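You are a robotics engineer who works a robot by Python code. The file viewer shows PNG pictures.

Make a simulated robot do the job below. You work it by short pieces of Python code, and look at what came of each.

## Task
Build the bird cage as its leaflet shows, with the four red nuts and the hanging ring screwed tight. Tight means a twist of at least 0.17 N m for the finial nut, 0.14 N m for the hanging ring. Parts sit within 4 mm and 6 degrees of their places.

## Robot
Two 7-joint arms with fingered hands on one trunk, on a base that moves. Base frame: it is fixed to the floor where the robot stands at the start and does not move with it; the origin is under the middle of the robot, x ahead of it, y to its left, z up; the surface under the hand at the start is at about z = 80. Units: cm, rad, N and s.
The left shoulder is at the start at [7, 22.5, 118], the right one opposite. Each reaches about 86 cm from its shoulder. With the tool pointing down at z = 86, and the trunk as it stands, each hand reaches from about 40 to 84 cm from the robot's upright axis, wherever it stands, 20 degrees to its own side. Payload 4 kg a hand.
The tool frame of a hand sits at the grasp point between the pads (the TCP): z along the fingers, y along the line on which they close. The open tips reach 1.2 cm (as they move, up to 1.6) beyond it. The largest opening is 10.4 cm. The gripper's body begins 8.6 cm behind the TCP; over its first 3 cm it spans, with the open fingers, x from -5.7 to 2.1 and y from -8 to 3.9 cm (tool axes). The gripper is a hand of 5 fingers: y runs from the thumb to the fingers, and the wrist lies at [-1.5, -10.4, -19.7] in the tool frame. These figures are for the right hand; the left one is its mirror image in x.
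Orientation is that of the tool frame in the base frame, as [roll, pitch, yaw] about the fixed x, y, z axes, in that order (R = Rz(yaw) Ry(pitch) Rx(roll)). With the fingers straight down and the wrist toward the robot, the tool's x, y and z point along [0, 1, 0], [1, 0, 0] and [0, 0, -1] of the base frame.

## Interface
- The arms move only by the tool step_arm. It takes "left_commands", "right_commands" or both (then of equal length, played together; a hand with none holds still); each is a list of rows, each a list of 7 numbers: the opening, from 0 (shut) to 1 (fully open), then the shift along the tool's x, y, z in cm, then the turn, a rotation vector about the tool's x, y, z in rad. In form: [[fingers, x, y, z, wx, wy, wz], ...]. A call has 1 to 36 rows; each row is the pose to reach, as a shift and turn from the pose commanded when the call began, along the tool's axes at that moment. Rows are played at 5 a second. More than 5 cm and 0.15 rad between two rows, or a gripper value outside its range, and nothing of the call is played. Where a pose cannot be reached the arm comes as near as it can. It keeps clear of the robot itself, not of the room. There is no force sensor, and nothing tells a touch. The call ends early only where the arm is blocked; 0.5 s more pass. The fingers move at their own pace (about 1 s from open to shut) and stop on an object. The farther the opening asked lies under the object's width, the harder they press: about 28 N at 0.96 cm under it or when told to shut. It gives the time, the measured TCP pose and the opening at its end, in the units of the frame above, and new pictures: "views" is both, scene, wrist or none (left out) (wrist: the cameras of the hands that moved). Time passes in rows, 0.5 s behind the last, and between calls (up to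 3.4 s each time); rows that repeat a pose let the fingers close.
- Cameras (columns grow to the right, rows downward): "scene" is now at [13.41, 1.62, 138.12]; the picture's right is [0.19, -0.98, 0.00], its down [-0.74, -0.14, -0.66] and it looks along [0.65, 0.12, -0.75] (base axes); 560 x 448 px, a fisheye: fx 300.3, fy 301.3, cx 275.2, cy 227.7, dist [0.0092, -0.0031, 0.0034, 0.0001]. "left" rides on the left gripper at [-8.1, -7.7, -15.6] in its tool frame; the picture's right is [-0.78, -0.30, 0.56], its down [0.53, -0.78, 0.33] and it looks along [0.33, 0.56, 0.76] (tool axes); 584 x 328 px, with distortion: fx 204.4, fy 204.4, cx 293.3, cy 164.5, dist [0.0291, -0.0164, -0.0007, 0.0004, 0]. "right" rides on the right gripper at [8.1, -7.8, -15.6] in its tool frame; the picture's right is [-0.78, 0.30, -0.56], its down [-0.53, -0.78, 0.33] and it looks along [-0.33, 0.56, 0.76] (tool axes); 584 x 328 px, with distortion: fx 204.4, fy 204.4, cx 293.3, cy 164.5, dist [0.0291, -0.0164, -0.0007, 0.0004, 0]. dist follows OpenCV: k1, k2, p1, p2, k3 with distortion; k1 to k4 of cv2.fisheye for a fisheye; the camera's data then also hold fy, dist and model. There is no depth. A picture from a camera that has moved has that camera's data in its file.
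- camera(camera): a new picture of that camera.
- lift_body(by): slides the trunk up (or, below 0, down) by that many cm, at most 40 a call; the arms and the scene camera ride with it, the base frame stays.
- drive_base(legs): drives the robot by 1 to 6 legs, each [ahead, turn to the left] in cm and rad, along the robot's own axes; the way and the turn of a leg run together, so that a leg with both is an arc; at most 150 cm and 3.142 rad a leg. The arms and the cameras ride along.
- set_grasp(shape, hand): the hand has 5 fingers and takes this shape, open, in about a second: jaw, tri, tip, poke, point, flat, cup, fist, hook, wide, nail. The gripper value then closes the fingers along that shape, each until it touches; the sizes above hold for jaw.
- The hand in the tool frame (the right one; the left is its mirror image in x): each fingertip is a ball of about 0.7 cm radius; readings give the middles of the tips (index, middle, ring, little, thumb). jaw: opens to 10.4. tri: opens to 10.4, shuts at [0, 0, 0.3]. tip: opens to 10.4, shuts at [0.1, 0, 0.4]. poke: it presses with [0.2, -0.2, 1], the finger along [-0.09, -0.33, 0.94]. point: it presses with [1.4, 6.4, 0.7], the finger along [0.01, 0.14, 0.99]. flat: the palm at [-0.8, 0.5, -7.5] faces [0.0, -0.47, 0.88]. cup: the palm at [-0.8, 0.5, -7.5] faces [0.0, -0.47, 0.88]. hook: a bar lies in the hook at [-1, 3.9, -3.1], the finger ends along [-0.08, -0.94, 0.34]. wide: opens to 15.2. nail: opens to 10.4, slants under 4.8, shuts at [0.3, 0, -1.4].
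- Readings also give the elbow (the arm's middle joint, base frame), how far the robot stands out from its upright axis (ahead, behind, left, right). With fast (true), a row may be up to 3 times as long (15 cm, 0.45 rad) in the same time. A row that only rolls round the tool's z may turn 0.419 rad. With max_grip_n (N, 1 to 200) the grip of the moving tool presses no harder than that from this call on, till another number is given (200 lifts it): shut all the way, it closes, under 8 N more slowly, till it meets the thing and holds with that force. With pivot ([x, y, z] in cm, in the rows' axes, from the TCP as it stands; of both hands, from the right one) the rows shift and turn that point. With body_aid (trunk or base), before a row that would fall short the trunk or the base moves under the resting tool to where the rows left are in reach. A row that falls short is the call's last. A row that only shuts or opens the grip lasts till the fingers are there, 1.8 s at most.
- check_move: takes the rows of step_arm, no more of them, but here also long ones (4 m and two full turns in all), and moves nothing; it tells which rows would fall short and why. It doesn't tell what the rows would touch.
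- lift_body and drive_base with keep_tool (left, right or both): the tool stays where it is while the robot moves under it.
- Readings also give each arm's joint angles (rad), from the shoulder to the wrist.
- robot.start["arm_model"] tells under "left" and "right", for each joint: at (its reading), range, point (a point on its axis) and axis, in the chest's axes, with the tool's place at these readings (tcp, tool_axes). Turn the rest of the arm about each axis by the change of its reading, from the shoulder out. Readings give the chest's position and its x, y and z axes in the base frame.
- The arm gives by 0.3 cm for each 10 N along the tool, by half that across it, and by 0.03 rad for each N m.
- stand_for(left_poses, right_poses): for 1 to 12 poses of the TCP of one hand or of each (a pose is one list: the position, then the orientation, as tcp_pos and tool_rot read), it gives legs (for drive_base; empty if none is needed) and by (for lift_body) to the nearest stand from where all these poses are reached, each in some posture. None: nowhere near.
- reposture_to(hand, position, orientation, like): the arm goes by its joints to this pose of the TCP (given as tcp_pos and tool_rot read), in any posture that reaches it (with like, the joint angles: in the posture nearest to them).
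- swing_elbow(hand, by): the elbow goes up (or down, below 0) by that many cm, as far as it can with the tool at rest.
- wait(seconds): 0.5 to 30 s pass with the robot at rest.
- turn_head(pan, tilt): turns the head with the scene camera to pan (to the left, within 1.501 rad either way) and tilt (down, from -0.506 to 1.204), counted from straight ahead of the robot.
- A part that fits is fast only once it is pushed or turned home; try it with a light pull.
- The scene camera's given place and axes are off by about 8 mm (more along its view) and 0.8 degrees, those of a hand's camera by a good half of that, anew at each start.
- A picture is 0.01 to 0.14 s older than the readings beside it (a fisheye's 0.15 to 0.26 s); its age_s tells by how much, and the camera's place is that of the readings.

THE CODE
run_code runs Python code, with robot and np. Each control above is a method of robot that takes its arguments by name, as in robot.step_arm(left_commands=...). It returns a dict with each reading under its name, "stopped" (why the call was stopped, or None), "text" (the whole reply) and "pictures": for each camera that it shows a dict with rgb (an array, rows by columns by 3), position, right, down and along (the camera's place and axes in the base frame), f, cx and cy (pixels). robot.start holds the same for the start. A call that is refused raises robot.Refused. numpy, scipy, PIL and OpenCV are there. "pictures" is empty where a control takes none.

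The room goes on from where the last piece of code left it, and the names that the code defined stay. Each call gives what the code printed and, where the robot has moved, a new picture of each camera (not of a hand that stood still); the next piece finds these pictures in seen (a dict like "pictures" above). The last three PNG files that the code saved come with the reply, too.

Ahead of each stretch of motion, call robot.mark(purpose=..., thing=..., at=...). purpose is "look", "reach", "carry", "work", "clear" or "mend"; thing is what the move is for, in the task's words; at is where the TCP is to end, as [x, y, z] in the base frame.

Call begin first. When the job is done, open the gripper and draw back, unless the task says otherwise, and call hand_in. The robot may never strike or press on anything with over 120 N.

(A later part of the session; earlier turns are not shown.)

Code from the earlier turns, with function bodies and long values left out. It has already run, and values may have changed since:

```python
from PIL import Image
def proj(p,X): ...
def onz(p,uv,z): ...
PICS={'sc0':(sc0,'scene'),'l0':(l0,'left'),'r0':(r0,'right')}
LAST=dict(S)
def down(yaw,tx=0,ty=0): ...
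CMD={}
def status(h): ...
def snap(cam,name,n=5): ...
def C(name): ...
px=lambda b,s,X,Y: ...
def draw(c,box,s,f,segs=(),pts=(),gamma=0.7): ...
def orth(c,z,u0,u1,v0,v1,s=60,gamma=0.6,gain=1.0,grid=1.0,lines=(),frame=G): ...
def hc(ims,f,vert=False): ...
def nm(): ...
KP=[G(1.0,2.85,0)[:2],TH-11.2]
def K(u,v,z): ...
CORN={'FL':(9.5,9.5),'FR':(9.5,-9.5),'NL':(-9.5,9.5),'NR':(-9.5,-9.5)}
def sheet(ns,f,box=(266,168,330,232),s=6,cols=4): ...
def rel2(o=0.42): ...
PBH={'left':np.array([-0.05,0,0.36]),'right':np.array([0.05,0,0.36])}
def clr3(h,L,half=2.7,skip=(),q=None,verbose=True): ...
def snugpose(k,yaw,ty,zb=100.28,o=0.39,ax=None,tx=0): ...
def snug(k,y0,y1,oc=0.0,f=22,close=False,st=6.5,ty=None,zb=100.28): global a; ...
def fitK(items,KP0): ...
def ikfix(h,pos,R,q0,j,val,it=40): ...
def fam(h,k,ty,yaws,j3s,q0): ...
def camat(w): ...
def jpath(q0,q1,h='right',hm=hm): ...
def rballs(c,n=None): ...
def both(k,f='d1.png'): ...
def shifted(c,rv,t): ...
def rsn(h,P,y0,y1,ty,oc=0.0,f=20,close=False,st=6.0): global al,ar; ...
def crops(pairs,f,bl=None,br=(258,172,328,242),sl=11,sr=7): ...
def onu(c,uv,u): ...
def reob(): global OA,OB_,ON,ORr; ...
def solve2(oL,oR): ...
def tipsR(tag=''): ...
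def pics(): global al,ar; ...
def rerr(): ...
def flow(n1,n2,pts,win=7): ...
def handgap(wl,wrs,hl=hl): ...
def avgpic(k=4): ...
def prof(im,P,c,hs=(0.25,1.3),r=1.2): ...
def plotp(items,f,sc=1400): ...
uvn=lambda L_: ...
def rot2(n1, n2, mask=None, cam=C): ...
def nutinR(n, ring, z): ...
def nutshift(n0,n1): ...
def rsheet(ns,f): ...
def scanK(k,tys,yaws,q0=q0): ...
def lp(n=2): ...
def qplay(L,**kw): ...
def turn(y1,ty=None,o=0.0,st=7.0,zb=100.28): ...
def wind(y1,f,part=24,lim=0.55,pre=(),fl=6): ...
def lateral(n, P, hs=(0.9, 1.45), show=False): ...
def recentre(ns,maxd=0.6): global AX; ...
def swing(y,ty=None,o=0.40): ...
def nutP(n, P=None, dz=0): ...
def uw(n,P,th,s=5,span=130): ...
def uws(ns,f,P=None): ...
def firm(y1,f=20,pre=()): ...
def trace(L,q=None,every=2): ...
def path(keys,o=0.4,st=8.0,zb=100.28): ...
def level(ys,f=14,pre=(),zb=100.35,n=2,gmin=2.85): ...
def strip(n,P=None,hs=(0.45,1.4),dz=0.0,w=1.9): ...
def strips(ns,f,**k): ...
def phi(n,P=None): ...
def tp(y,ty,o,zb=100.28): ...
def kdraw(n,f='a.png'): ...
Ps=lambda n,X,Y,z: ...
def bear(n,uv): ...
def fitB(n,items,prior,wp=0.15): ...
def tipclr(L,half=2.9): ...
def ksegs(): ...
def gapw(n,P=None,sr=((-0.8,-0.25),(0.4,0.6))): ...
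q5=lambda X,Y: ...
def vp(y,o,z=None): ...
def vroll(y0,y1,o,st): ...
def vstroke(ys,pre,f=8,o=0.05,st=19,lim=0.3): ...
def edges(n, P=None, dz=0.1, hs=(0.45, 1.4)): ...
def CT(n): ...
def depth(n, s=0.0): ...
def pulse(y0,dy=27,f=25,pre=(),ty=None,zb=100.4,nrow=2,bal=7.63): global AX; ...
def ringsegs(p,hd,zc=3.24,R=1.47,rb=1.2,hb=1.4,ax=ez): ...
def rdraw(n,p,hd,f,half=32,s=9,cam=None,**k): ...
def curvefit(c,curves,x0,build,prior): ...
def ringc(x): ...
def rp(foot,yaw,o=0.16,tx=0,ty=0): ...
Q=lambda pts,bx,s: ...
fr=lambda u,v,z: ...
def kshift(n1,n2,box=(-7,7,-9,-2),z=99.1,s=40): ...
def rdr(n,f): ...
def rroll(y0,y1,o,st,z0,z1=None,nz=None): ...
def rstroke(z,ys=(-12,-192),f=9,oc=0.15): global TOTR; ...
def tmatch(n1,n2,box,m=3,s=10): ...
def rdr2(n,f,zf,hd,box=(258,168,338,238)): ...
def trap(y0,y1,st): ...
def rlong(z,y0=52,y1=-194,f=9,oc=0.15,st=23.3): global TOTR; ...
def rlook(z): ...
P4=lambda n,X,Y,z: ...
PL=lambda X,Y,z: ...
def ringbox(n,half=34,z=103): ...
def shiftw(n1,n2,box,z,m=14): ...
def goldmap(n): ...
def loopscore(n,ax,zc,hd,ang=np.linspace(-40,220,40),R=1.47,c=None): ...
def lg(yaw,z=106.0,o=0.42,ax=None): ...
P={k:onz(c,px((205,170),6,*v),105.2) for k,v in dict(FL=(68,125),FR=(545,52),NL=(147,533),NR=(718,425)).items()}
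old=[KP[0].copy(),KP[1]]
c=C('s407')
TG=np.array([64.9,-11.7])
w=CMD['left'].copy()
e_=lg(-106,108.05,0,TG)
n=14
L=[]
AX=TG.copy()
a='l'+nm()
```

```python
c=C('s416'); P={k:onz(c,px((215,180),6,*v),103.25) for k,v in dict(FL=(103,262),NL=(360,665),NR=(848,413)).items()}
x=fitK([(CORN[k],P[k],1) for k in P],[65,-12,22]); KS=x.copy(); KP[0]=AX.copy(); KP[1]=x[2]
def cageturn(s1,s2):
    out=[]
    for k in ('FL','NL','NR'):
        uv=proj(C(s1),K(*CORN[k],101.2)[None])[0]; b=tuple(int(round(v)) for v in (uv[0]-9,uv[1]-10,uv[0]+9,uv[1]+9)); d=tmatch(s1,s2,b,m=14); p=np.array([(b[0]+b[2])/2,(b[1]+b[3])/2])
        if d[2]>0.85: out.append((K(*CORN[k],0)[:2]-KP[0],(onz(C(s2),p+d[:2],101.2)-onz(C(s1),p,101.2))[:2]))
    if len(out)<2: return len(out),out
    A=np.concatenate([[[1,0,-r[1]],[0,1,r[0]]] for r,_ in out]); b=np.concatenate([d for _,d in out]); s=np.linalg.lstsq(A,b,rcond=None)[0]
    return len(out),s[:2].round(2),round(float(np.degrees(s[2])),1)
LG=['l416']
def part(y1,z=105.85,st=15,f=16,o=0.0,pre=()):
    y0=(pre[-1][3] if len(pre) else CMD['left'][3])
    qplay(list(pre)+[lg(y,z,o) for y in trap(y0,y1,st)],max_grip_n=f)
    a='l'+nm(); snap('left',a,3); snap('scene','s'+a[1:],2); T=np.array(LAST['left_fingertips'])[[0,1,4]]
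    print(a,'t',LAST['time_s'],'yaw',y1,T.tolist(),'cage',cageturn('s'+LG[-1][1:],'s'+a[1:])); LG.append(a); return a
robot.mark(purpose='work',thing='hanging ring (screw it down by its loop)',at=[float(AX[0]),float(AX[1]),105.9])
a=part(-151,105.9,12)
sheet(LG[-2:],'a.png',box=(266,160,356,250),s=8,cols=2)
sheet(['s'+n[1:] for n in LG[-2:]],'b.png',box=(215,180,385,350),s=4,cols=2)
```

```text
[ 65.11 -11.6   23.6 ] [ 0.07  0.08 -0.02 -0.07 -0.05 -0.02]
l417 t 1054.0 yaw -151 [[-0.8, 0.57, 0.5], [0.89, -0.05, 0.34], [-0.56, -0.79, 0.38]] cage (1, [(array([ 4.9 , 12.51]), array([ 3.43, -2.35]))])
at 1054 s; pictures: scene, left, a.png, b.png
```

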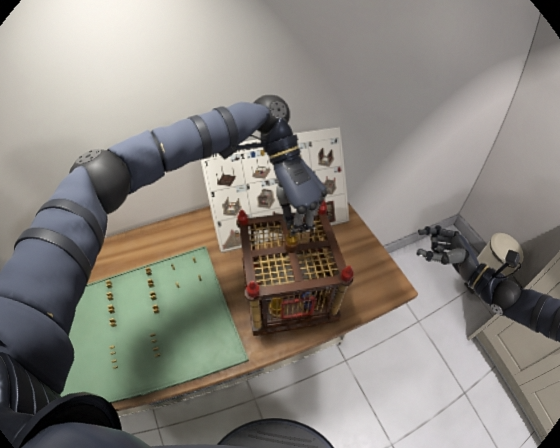

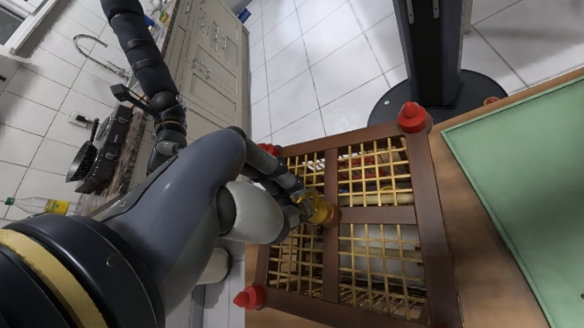

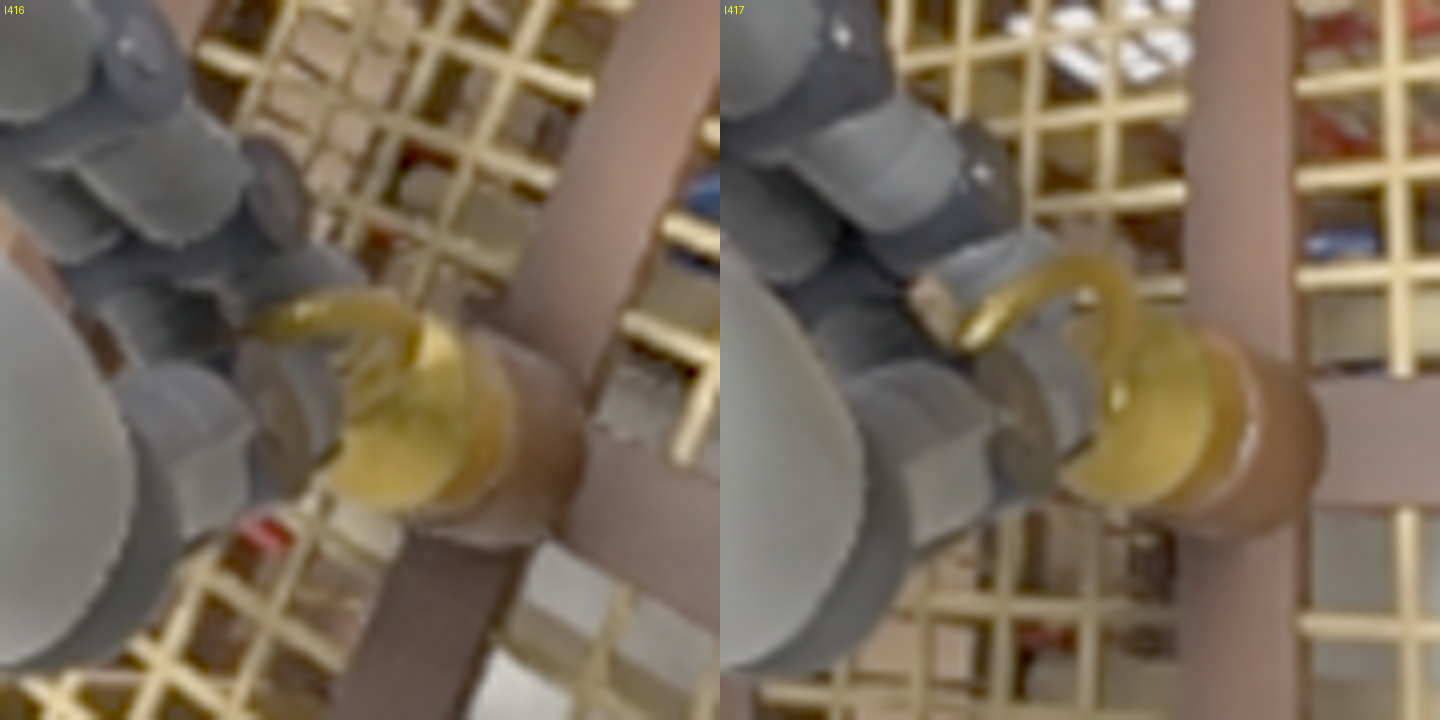

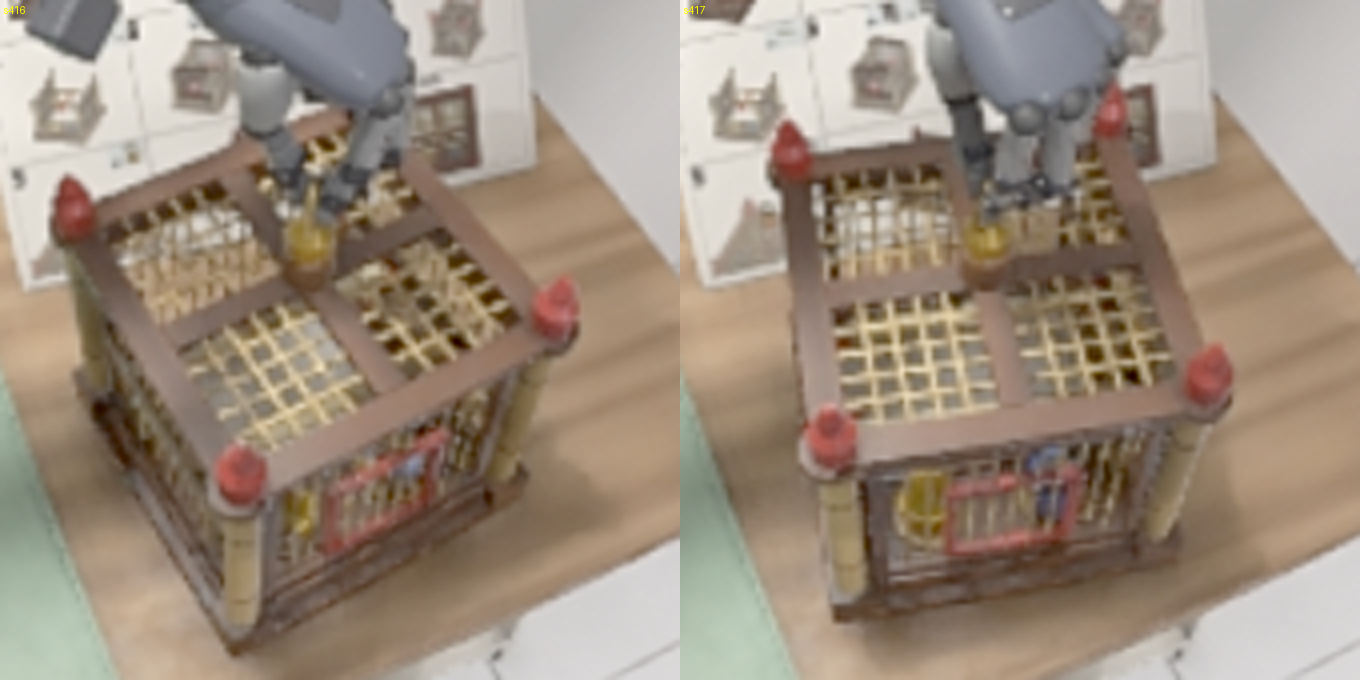

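```python
def nuttips(n,pts,z=103.25): return {k:onz(CT(n),np.array(v,float),z) for k,v in pts.items()}
def show(n,f,s=2,g=0.7): Image.fromarray((255*(PICS[n][0]['rgb']/255.)**g).astype(np.uint8)).resize((584*s,328*s),Image.BICUBIC).save(f)
I1=orth(CT('l416'),99.3,-12,12,-12,12,s=30,frame=K,lines=[(K(-12,0,99.3),K(12,0,99.3),'cyan'),(K(0,-12,99.3),K(0,12,99.3),'cyan')])
KP[1]=4.6
I2=orth(CT('l417'),99.3,-12,12,-12,12,s=30,frame=K,lines=[(K(-12,0,99.3),K(12,0,99.3),'cyan'),(K(0,-12,99.3),K(0,12,99.3),'cyan')])
hc([I1,I2],'a.png')
ims=[]
for n,hds in (('l413',(150,)),('l416',(173,)),('l417',(154,))):
    ax=np.array([69.43,-6.81]) if n=='l413' else AX
    for hd in hds:
        ims.append(draw(CT(n),(280,180,345,235),9,'t.png',ringsegs(np.r_[ax,101.6],hd,hb=0.96,rb=1.2,zc=3.26),(),gamma=0.7))
hc(ims,'b.png')
```

```text
at 1054 s; pictures: a.png, t.png, b.png
```

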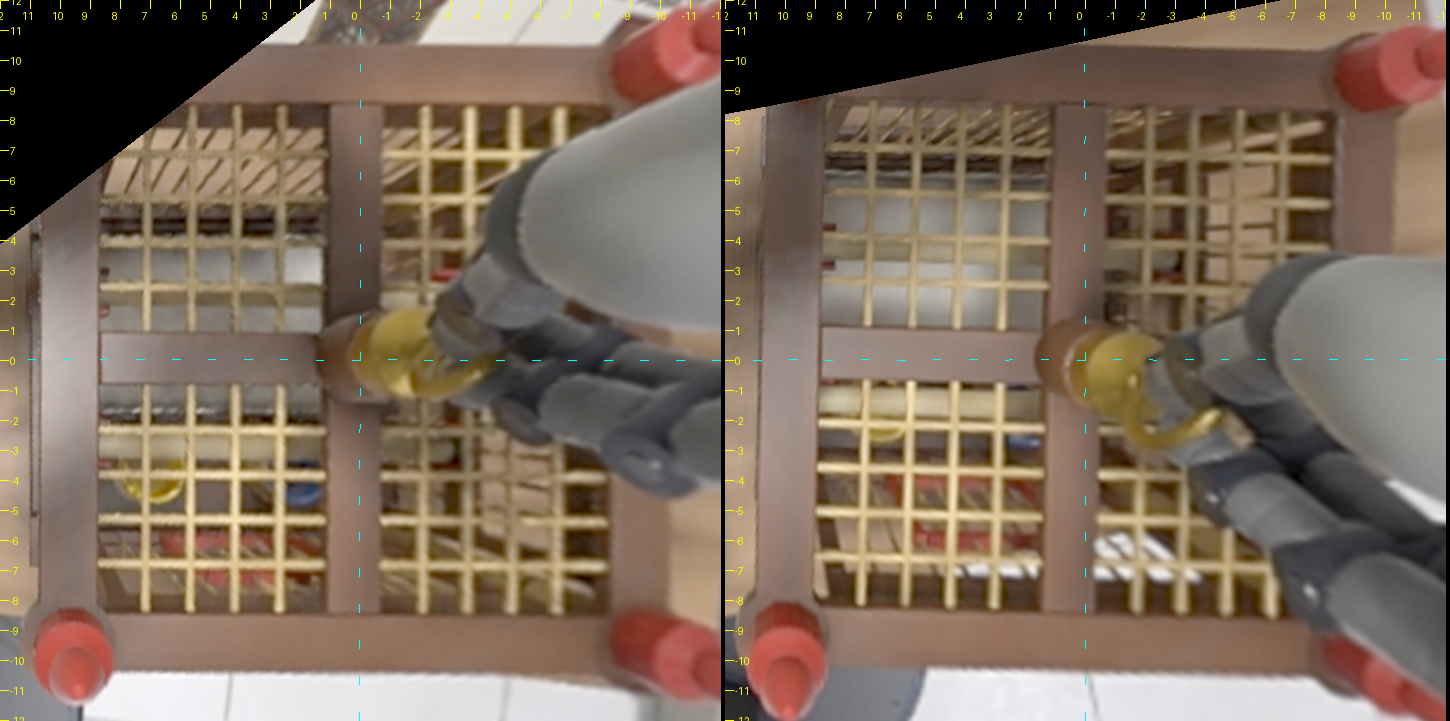

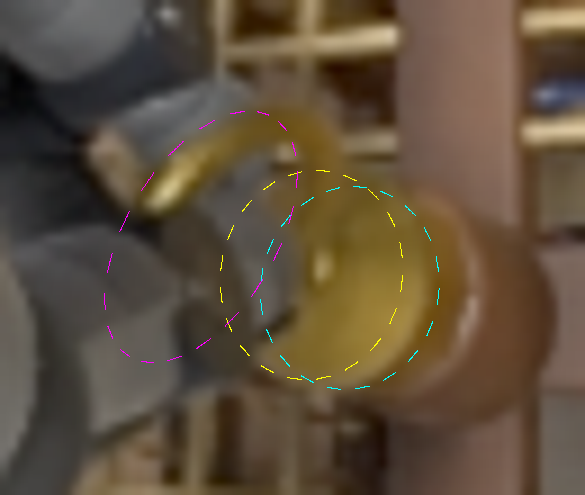

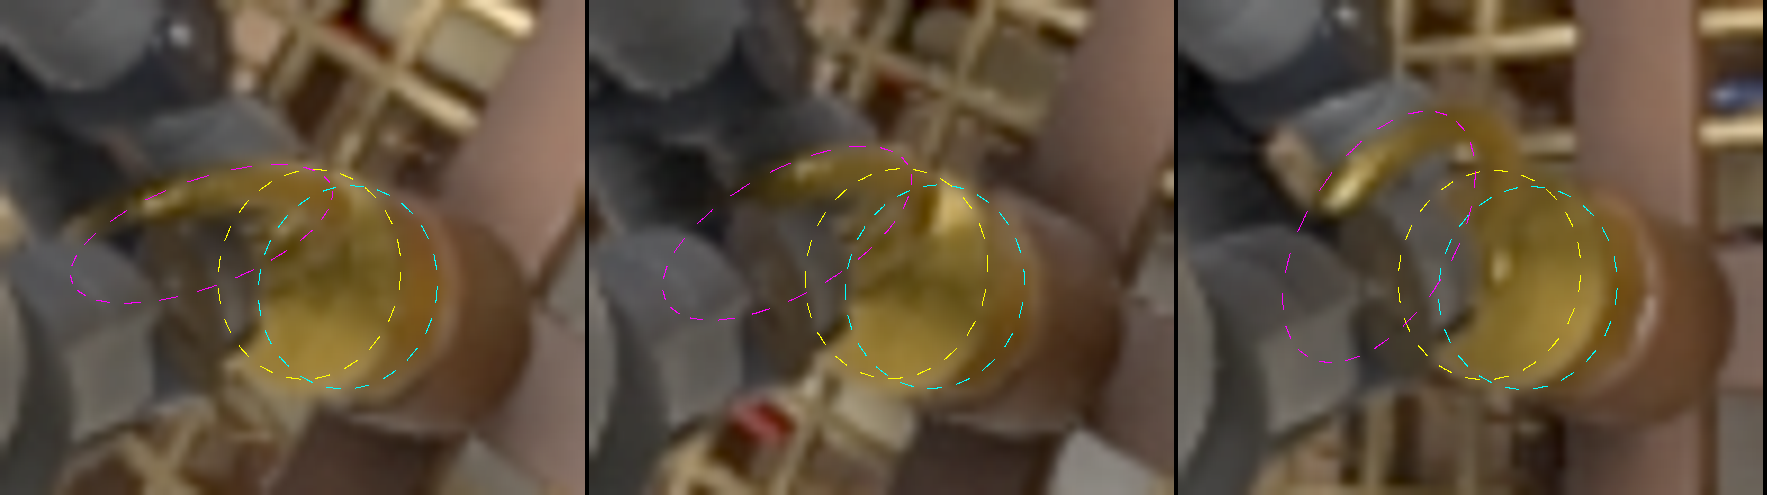

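```python
robot.mark(purpose='mend',thing='bird cage (turn it back to its first heading, hanging from its ring)',at=[float(AX[0]),float(AX[1]),105.7])
L=[lg(y,z,0) for y,z in ((-146,105.9),(-138,106.0),(-131,106.25),(-126,106.55),(-122,106.75),(-118.5,106.8),(-115,106.8),(-112,106.8),(-109.5,106.8),(-107.5,106.75),(-106.3,106.6),(-106,106.35),(-106,106.1),(-106,105.85),(-106,105.65))]
qplay(L,max_grip_n=22)
a='l'+nm(); snap('left',a,2); print(a,LAST['left_fingertips'])
robot.mark(purpose='clear',thing='hanging ring',at=[float(AX[0]),float(AX[1]),108.6])
qplay([lg(-106,105.65,0.2),lg(-106,105.9,0.42),lg(-109,107.3,0.44),lg(-113,108.6,0.44)]); status('left')
b='l'+nm(); snap('left',b,8); snap('scene','s'+b[1:],5); print(b)
KP[1]=23.6
I1=orth(CT(b),99.3,-12,12,-12,12,s=36,frame=K,lines=[(K(-12,0,99.3),K(12,0,99.3),'cyan'),(K(0,-12,99.3),K(0,12,99.3),'cyan')]); I1.save('a.png')
rdr2(b,'b.png',101.55,172,box=ringbox(b))
```

```text
l418 [[-0.83, -0.06, 0.31], [0.78, 0.85, 0.7], [2.48, -0.7, -5.9], [3.65, -0.82, -6.49], [0.18, 0.37, -0.07]]
left t 1060.5 cmd [  64.88  -11.76  108.6  -113.      0.      0.      0.44] | err [-0.04 -0.2  -0.17] rot [ 0.02 -0.32 -0.15] open 4.54 q [ 1.47  0.6  -1.51  1.5   1.97 -1.12 -0.88] elb [57.13, 25.31, 128.28]
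l419
at 1060 s; pictures: scene, left, a.png, b.png
```

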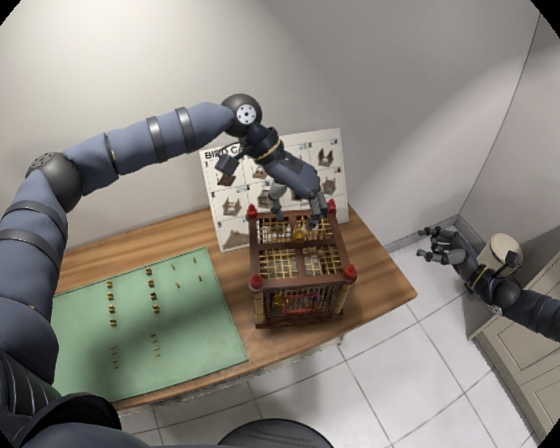

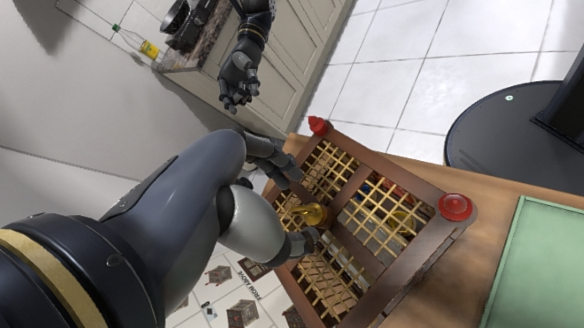

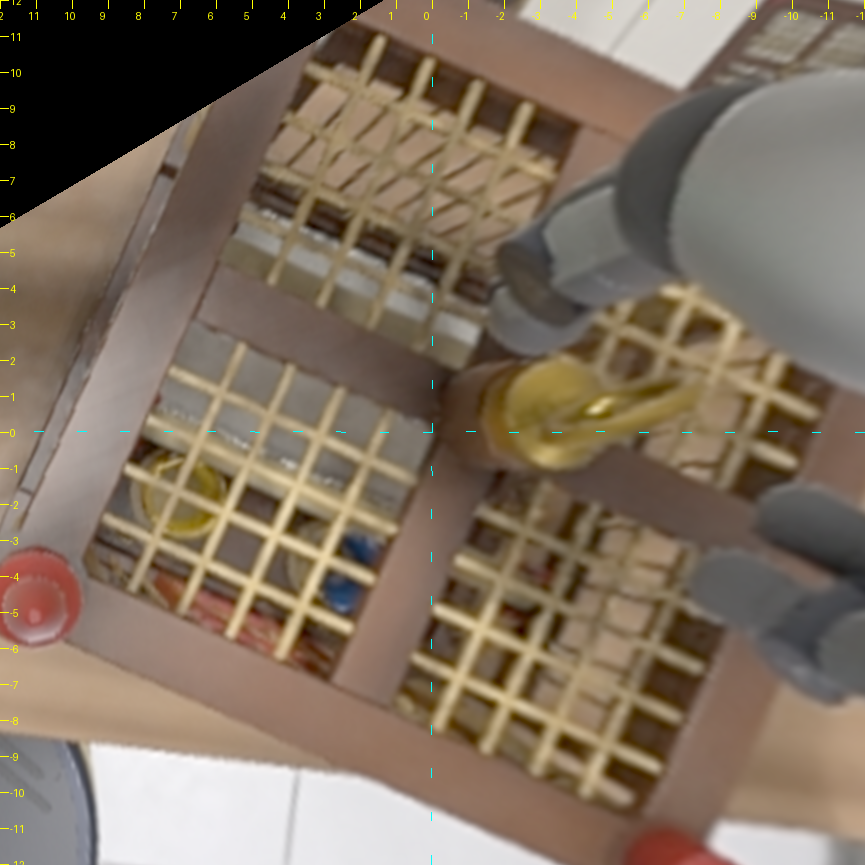

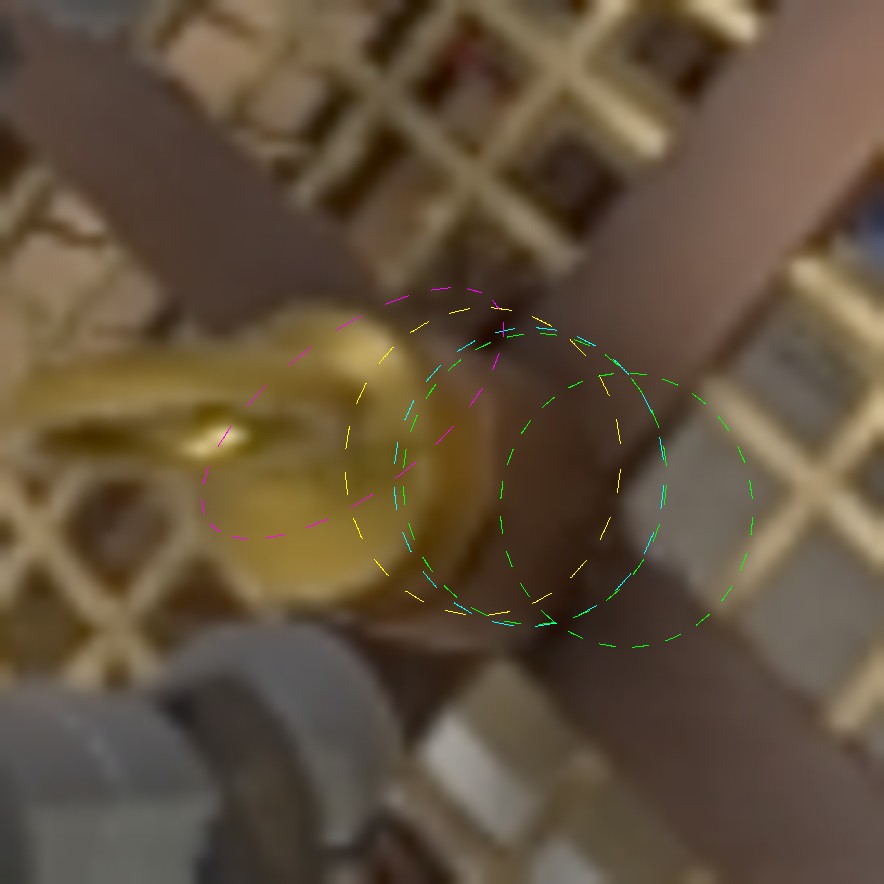

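```python
sheet(['l416','l418'],'a.png',box=(256,160,346,250),s=8,cols=2)
draw(C('s419'),(225,180,385,340),6,'b.png',[],[],gamma=0.8)
KP[0]=K(0.3,-1.6,0)[:2].copy(); KP[1]=-2.0; print(KP)
I1=orth(CT('l419'),99.3,-12,12,-12,12,s=36,frame=K,lines=[(K(-12,0,99.3),K(12,0,99.3),'cyan'),(K(0,-12,99.3),K(0,12,99.3),'cyan')]); I1.save('c.png')
```

```text
[array([ 65.82, -13.05]), -2.0]
at 1060 s; pictures: a.png, b.png, c.png
```

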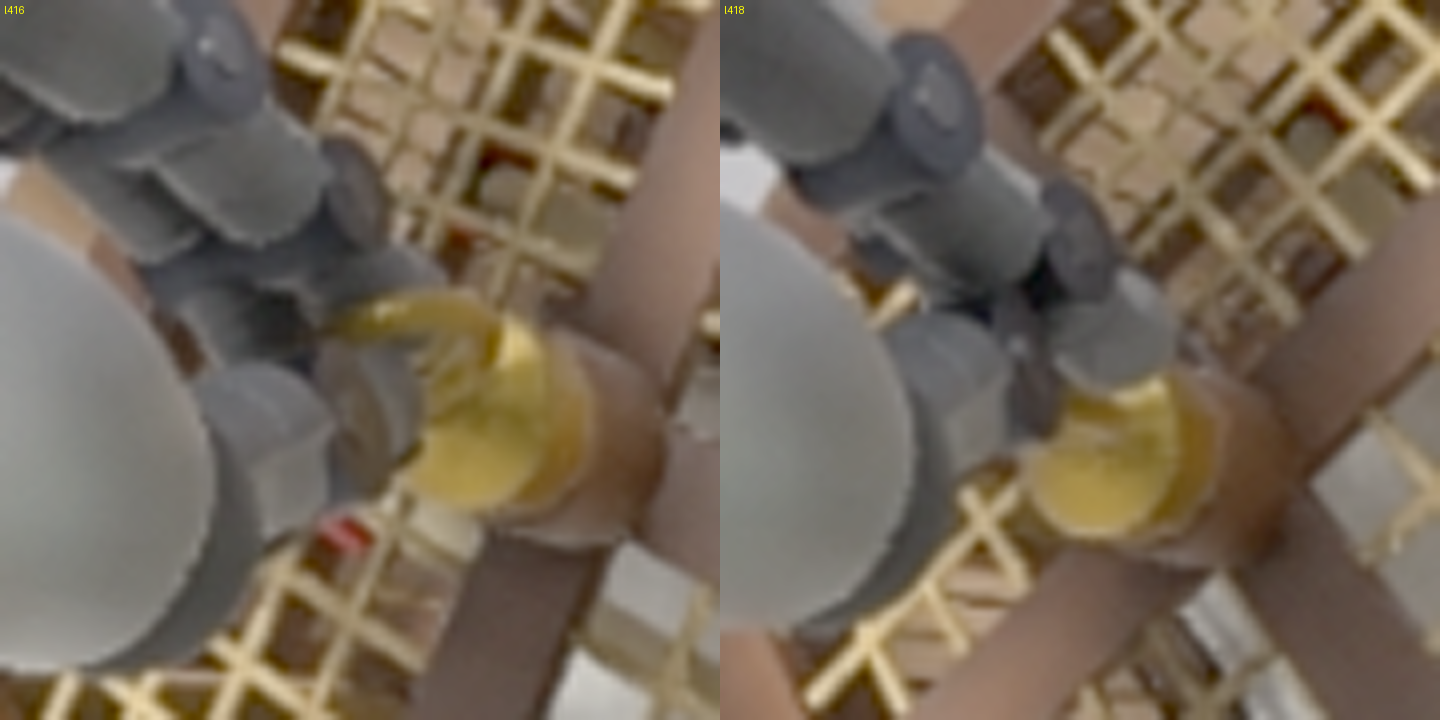

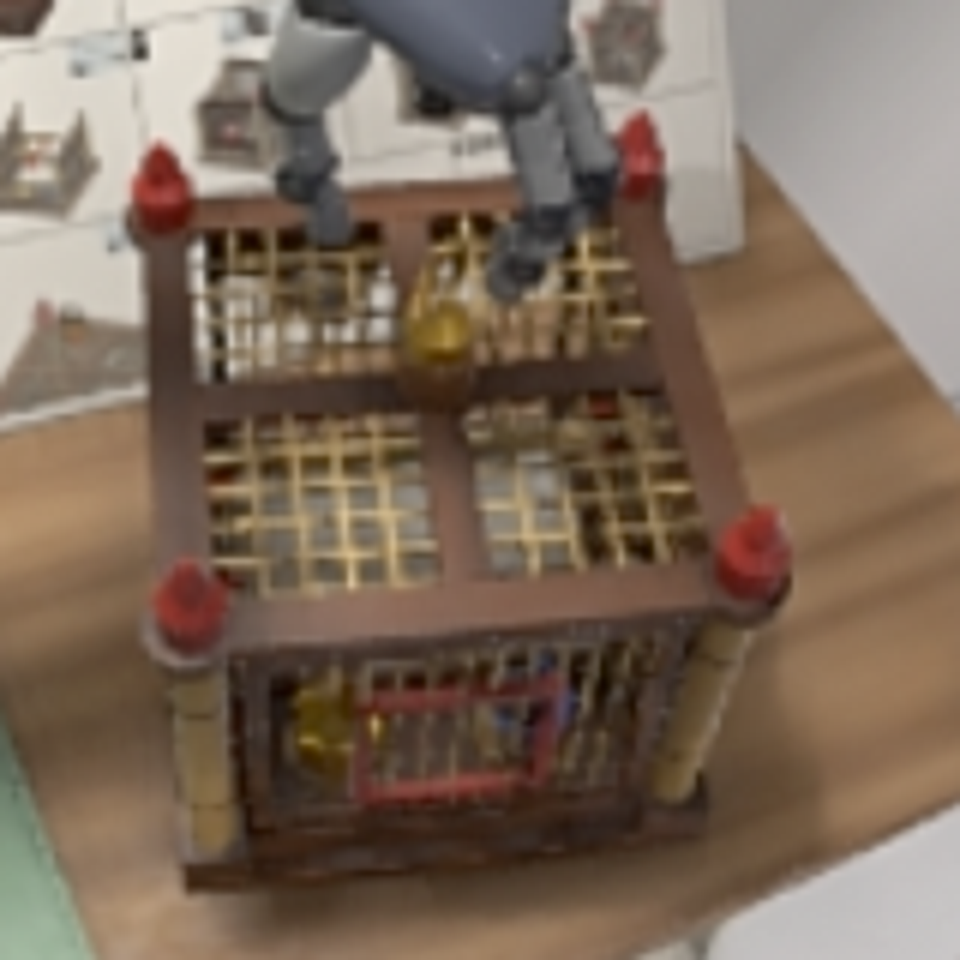

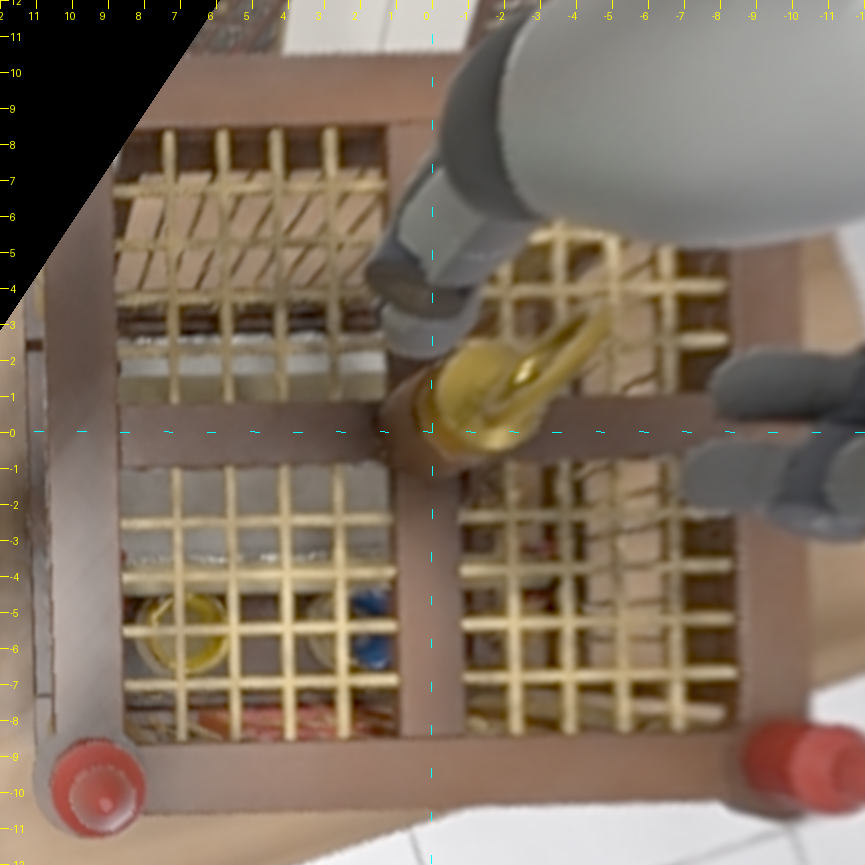

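```python
AX=np.array([65.87,-13.02]); KP[0]=AX.copy(); KP[1]=-0.8
print(max((round(loopscore('l419',AX,zc,hd),3),zc,hd) for zc in (104.7,104.8,104.9,105.0) for hd in np.arange(130,175,1.5)))
robot.mark(purpose='mend',thing='hanging ring (take the cage by its loop to turn it back)',at=[float(AX[0]),float(AX[1]),105.9])
w=CMD['left']; e_=lg(-125,107.6,0.44)
L=[w+(e_-w)*t for t in (0.45,0.9)]+[lg(-125,106.7,0.44),lg(-125,106.0,0.44)]
qplay(L); status('left')
a='l'+nm(); snap('left',a,8); snap('scene','s'+a[1:],3); print(a)
print(tmatch('l412',a,(300,198,332,224),m=6),tmatch('l412',a,(286,194,312,214),m=6),tmatch('l412',a,(324,202,342,228),m=6))
sheet(['l412',a],'a.png',box=(266,160,356,250),s=8,cols=2)
```

```text
(np.float64(0.229), 104.7, np.float64(136.0))
left t 1061.6 cmd [  65.84  -13.07  106.   -125.      0.      0.      0.44] | err [-0.02 -0.13 -0.05] rot [-0.16 -0.17  0.16] open 4.54 q [ 1.43  0.48 -1.51  1.3   2.04 -1.24 -1.17] elb [57.73, 21.63, 127.06]
l420
[0.1  0.4  0.86] [-0.1   0.6   0.83] [-0.1  0.   0.9]
at 1062 s; pictures: scene, left, a.png
```

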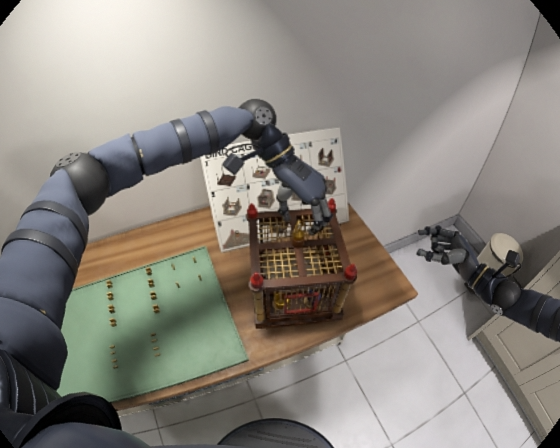

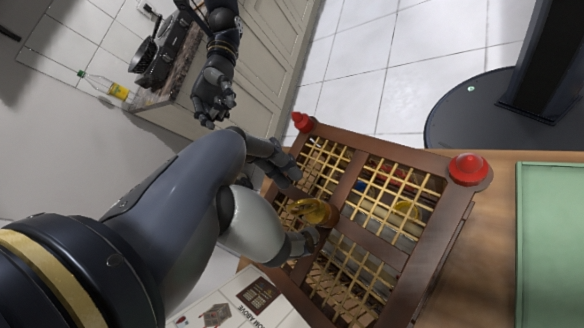

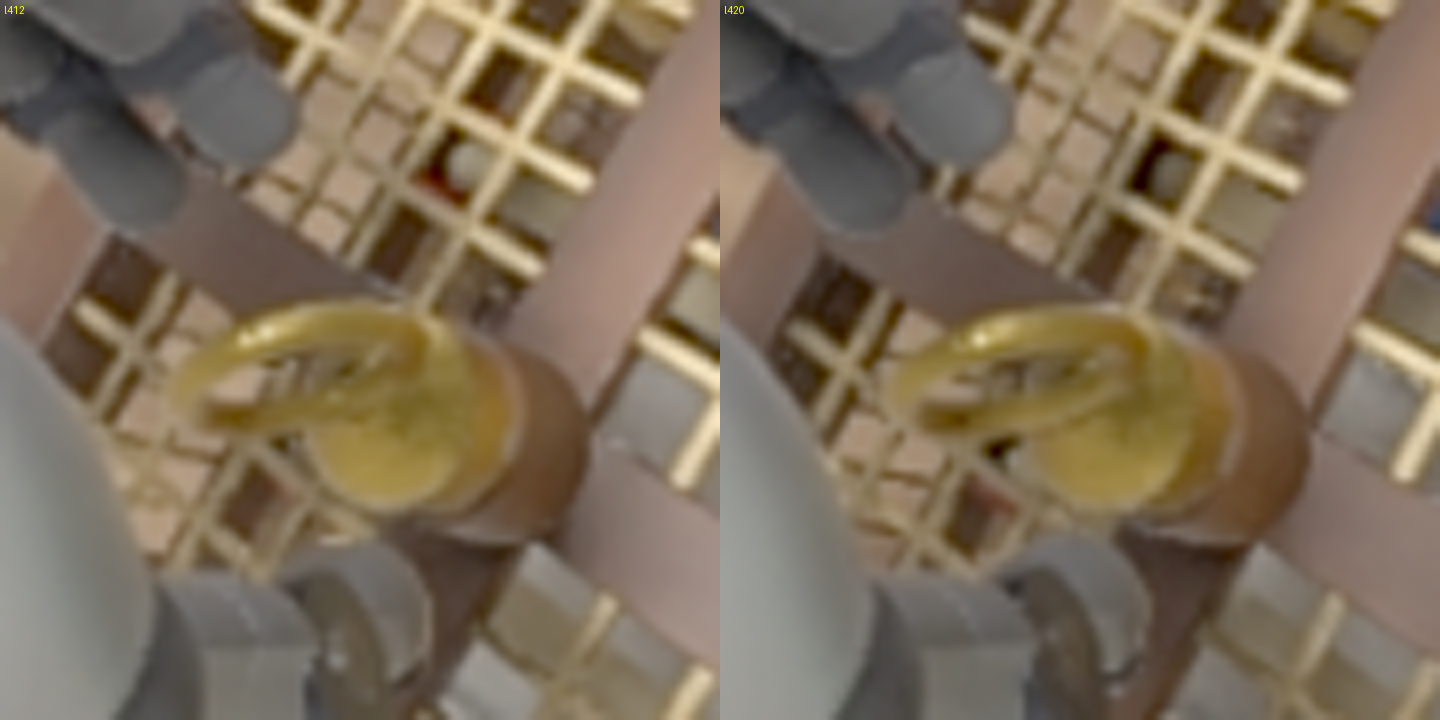

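```python
qplay([lg(-126,105.85,0.25),lg(-126,105.85,0.0),lg(-126,105.85,0.0)],max_grip_n=16)
a='l'+nm(); snap('left',a,3); T=np.array(LAST['left_fingertips'])[[0,1,4]]; print(a,T.tolist(),tmatch('l413',a,(286,194,332,224),m=5))
ok=abs(T[2,0])<0.25 and T[2,1]<-0.35 and T[0,1]>-0.05 and T[1,1]>0.05 and tmatch('l413',a,(286,194,332,224),m=5)[2]>0.85
if ok:
    TG=np.array([64.7,-11.7]); robot.mark(purpose='mend',thing='bird cage (turn it back to its first heading, hanging from its ring)',at=[64.7,-11.7,105.75])
    L=[lg(-126,z,0) for z in (106.15,106.5,106.85,107.1)]; w=L[-1]; e_=lg(-110,107.1,0,TG); n=11
    for i in range(1,n+1):
        t=i/n; s=t-np.sin(2*np.pi*t)/(2*np.pi); L.append(w+(e_-w)*s)
    L+=[lg(-110,z,0,TG) for z in (106.85,106.5,106.2,105.95,105.72)]
    qplay(L,max_grip_n=22); AX=TG.copy(); KP[0]=AX.copy()
    b='l'+nm(); snap('left',b,3); snap('scene','s'+b[1:],3); print(b,LAST['left_fingertips'])
    sheet(['l416',b],'a.png',box=(266,160,356,250),s=8,cols=2); draw(C('s'+b[1:]),(215,180,385,350),6,'b.png',[],[],gamma=0.8)
else: sheet(['l413',a],'a.png',box=(266,160,356,250),s=8,cols=2)
```

```text
l421 [[-0.86, 0.34, 0.41], [0.8, 0.63, 0.39], [-0.02, -0.54, 0.2]] [-0.5  -0.7   0.91]
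l422 [[-0.51, 0.24, 0.32], [0.56, 0.43, 0.32], [2.54, -0.44, -6.45], [3.65, -0.51, -7.02], [0.27, -0.45, 0.22]]
at 1069 s; pictures: scene, left, a.png, b.png
```

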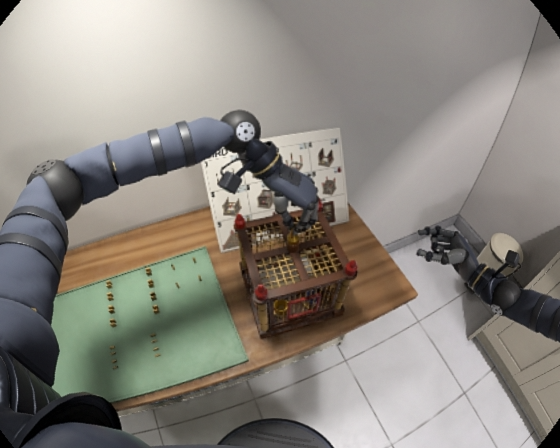

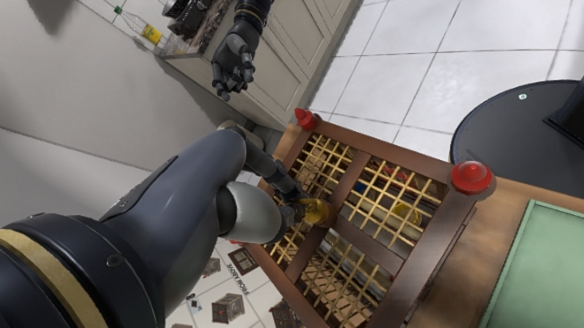

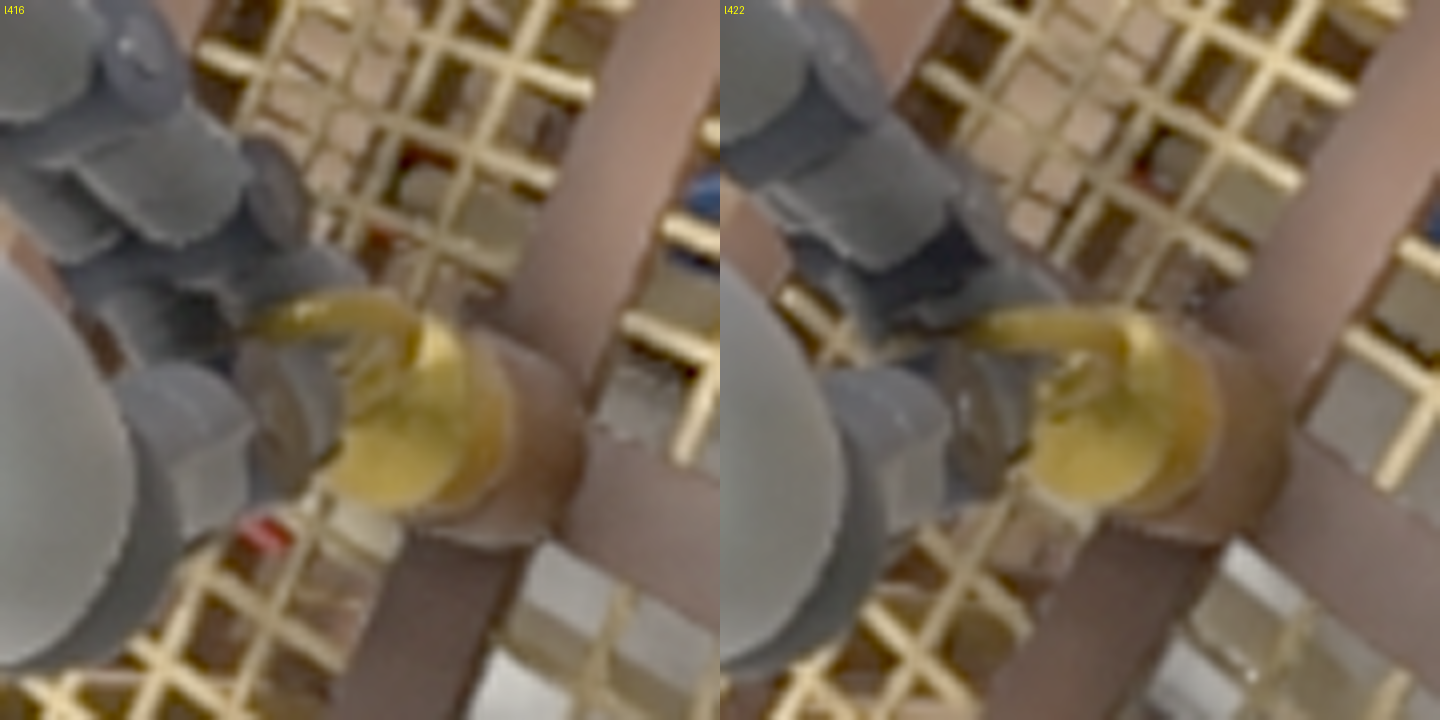

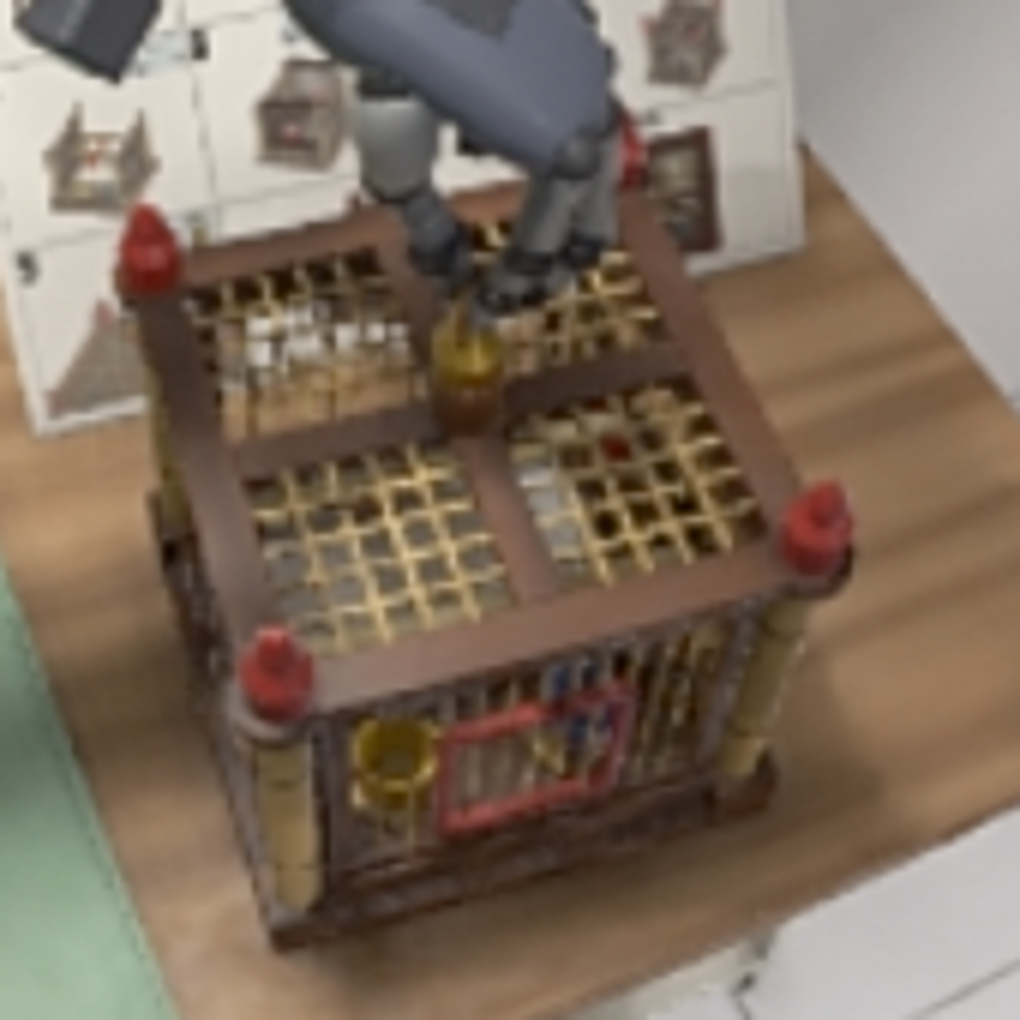

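```python
robot.mark(purpose='clear',thing='hanging ring',at=[float(AX[0]),float(AX[1]),108.6])
qplay([lg(-110,105.65,0.2),lg(-110,105.9,0.42),lg(-114,107.3,0.46),lg(-120,108.7,0.5)]); status('left')
b='l'+nm(); snap('left',b,8); snap('scene','s'+b[1:],5); print(b)
KP[1]=11.0
I1=orth(CT(b),99.3,-12,12,-12,12,s=36,frame=K,lines=[(K(-12,0,99.3),K(12,0,99.3),'cyan'),(K(0,-12,99.3),K(0,12,99.3),'cyan')]); I1.save('a.png')
rdr2(b,'b.png',101.55,156,box=ringbox(b))
```

```text
left t 1071.9 cmd [  64.67  -11.75  108.7  -120.      0.      0.      0.5 ] | err [ 0.01 -0.14 -0.13] rot [0.12 0.26 0.03] open 4.99 q [ 1.48  0.57 -1.5   1.44  2.03 -1.21 -1.02] elb [57.76, 24.28, 128.28]
l423
at 1072 s; pictures: scene, left, a.png, b.png
```

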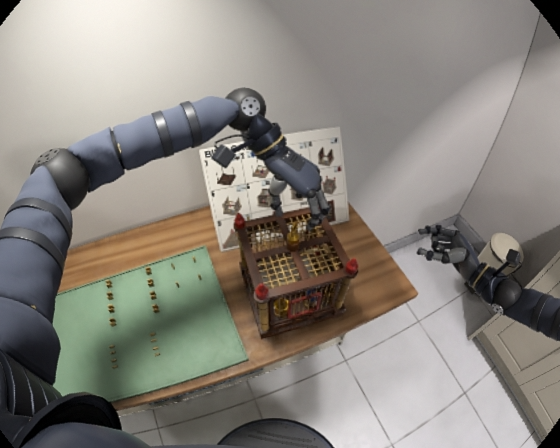

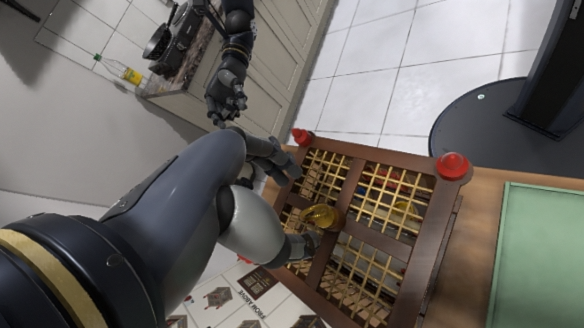

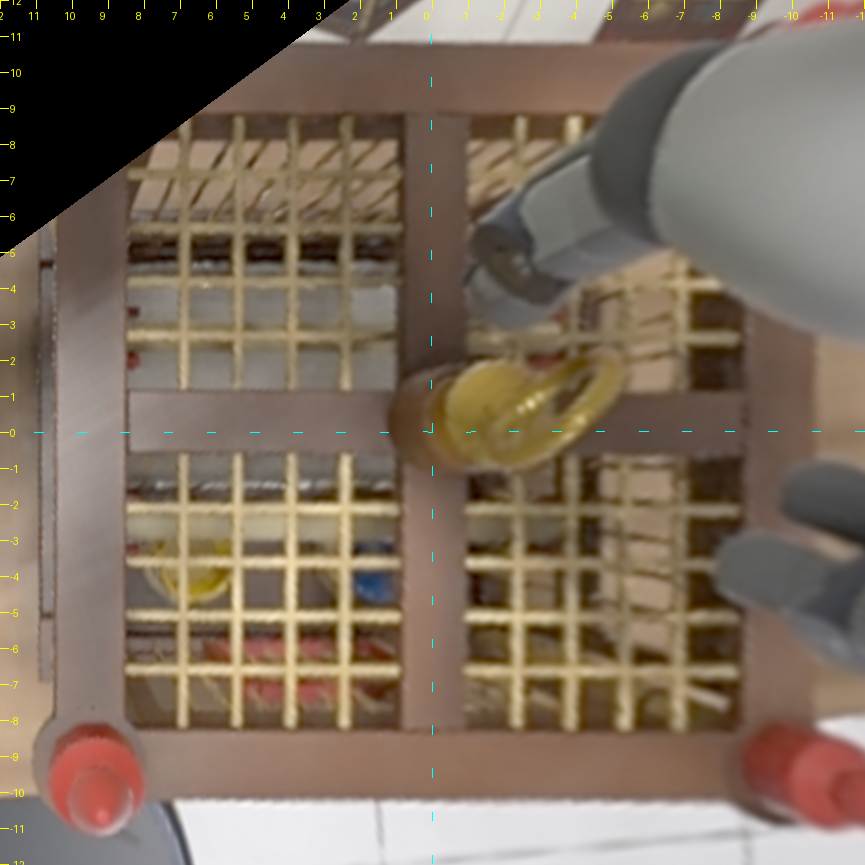

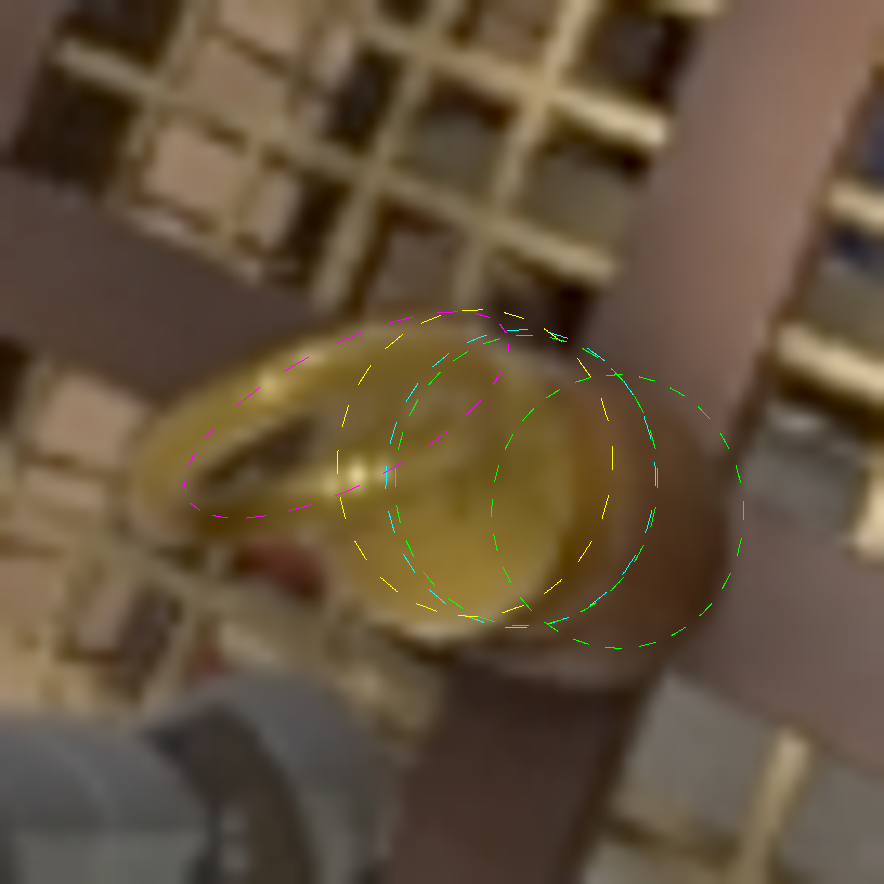

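```python
AX=K(0.27,-0.18,0)[:2].copy(); KP[0]=AX.copy(); print(AX,PBH)
def toolframe(w,x0):
    R=down(*w[3:6]); return lambda u,v,z: w[:3]+R@np.array([x0,v,u])
w409=np.r_[69.33,-7.32,100.95,-12,0,0,0.12]
ims=[orth(CT('l409'),0,-6,2,-5,5,s=70,gamma=0.6,frame=toolframe(w409,x0)) for x0 in (-1.0,0.0)]
hc(ims,'a.png')
```

```text
[ 65.   -11.83] {'left': array([-0.05,  0.  ,  0.36]), 'right': array([0.05, 0.  , 0.36])}
at 1072 s; pictures: a.png
```

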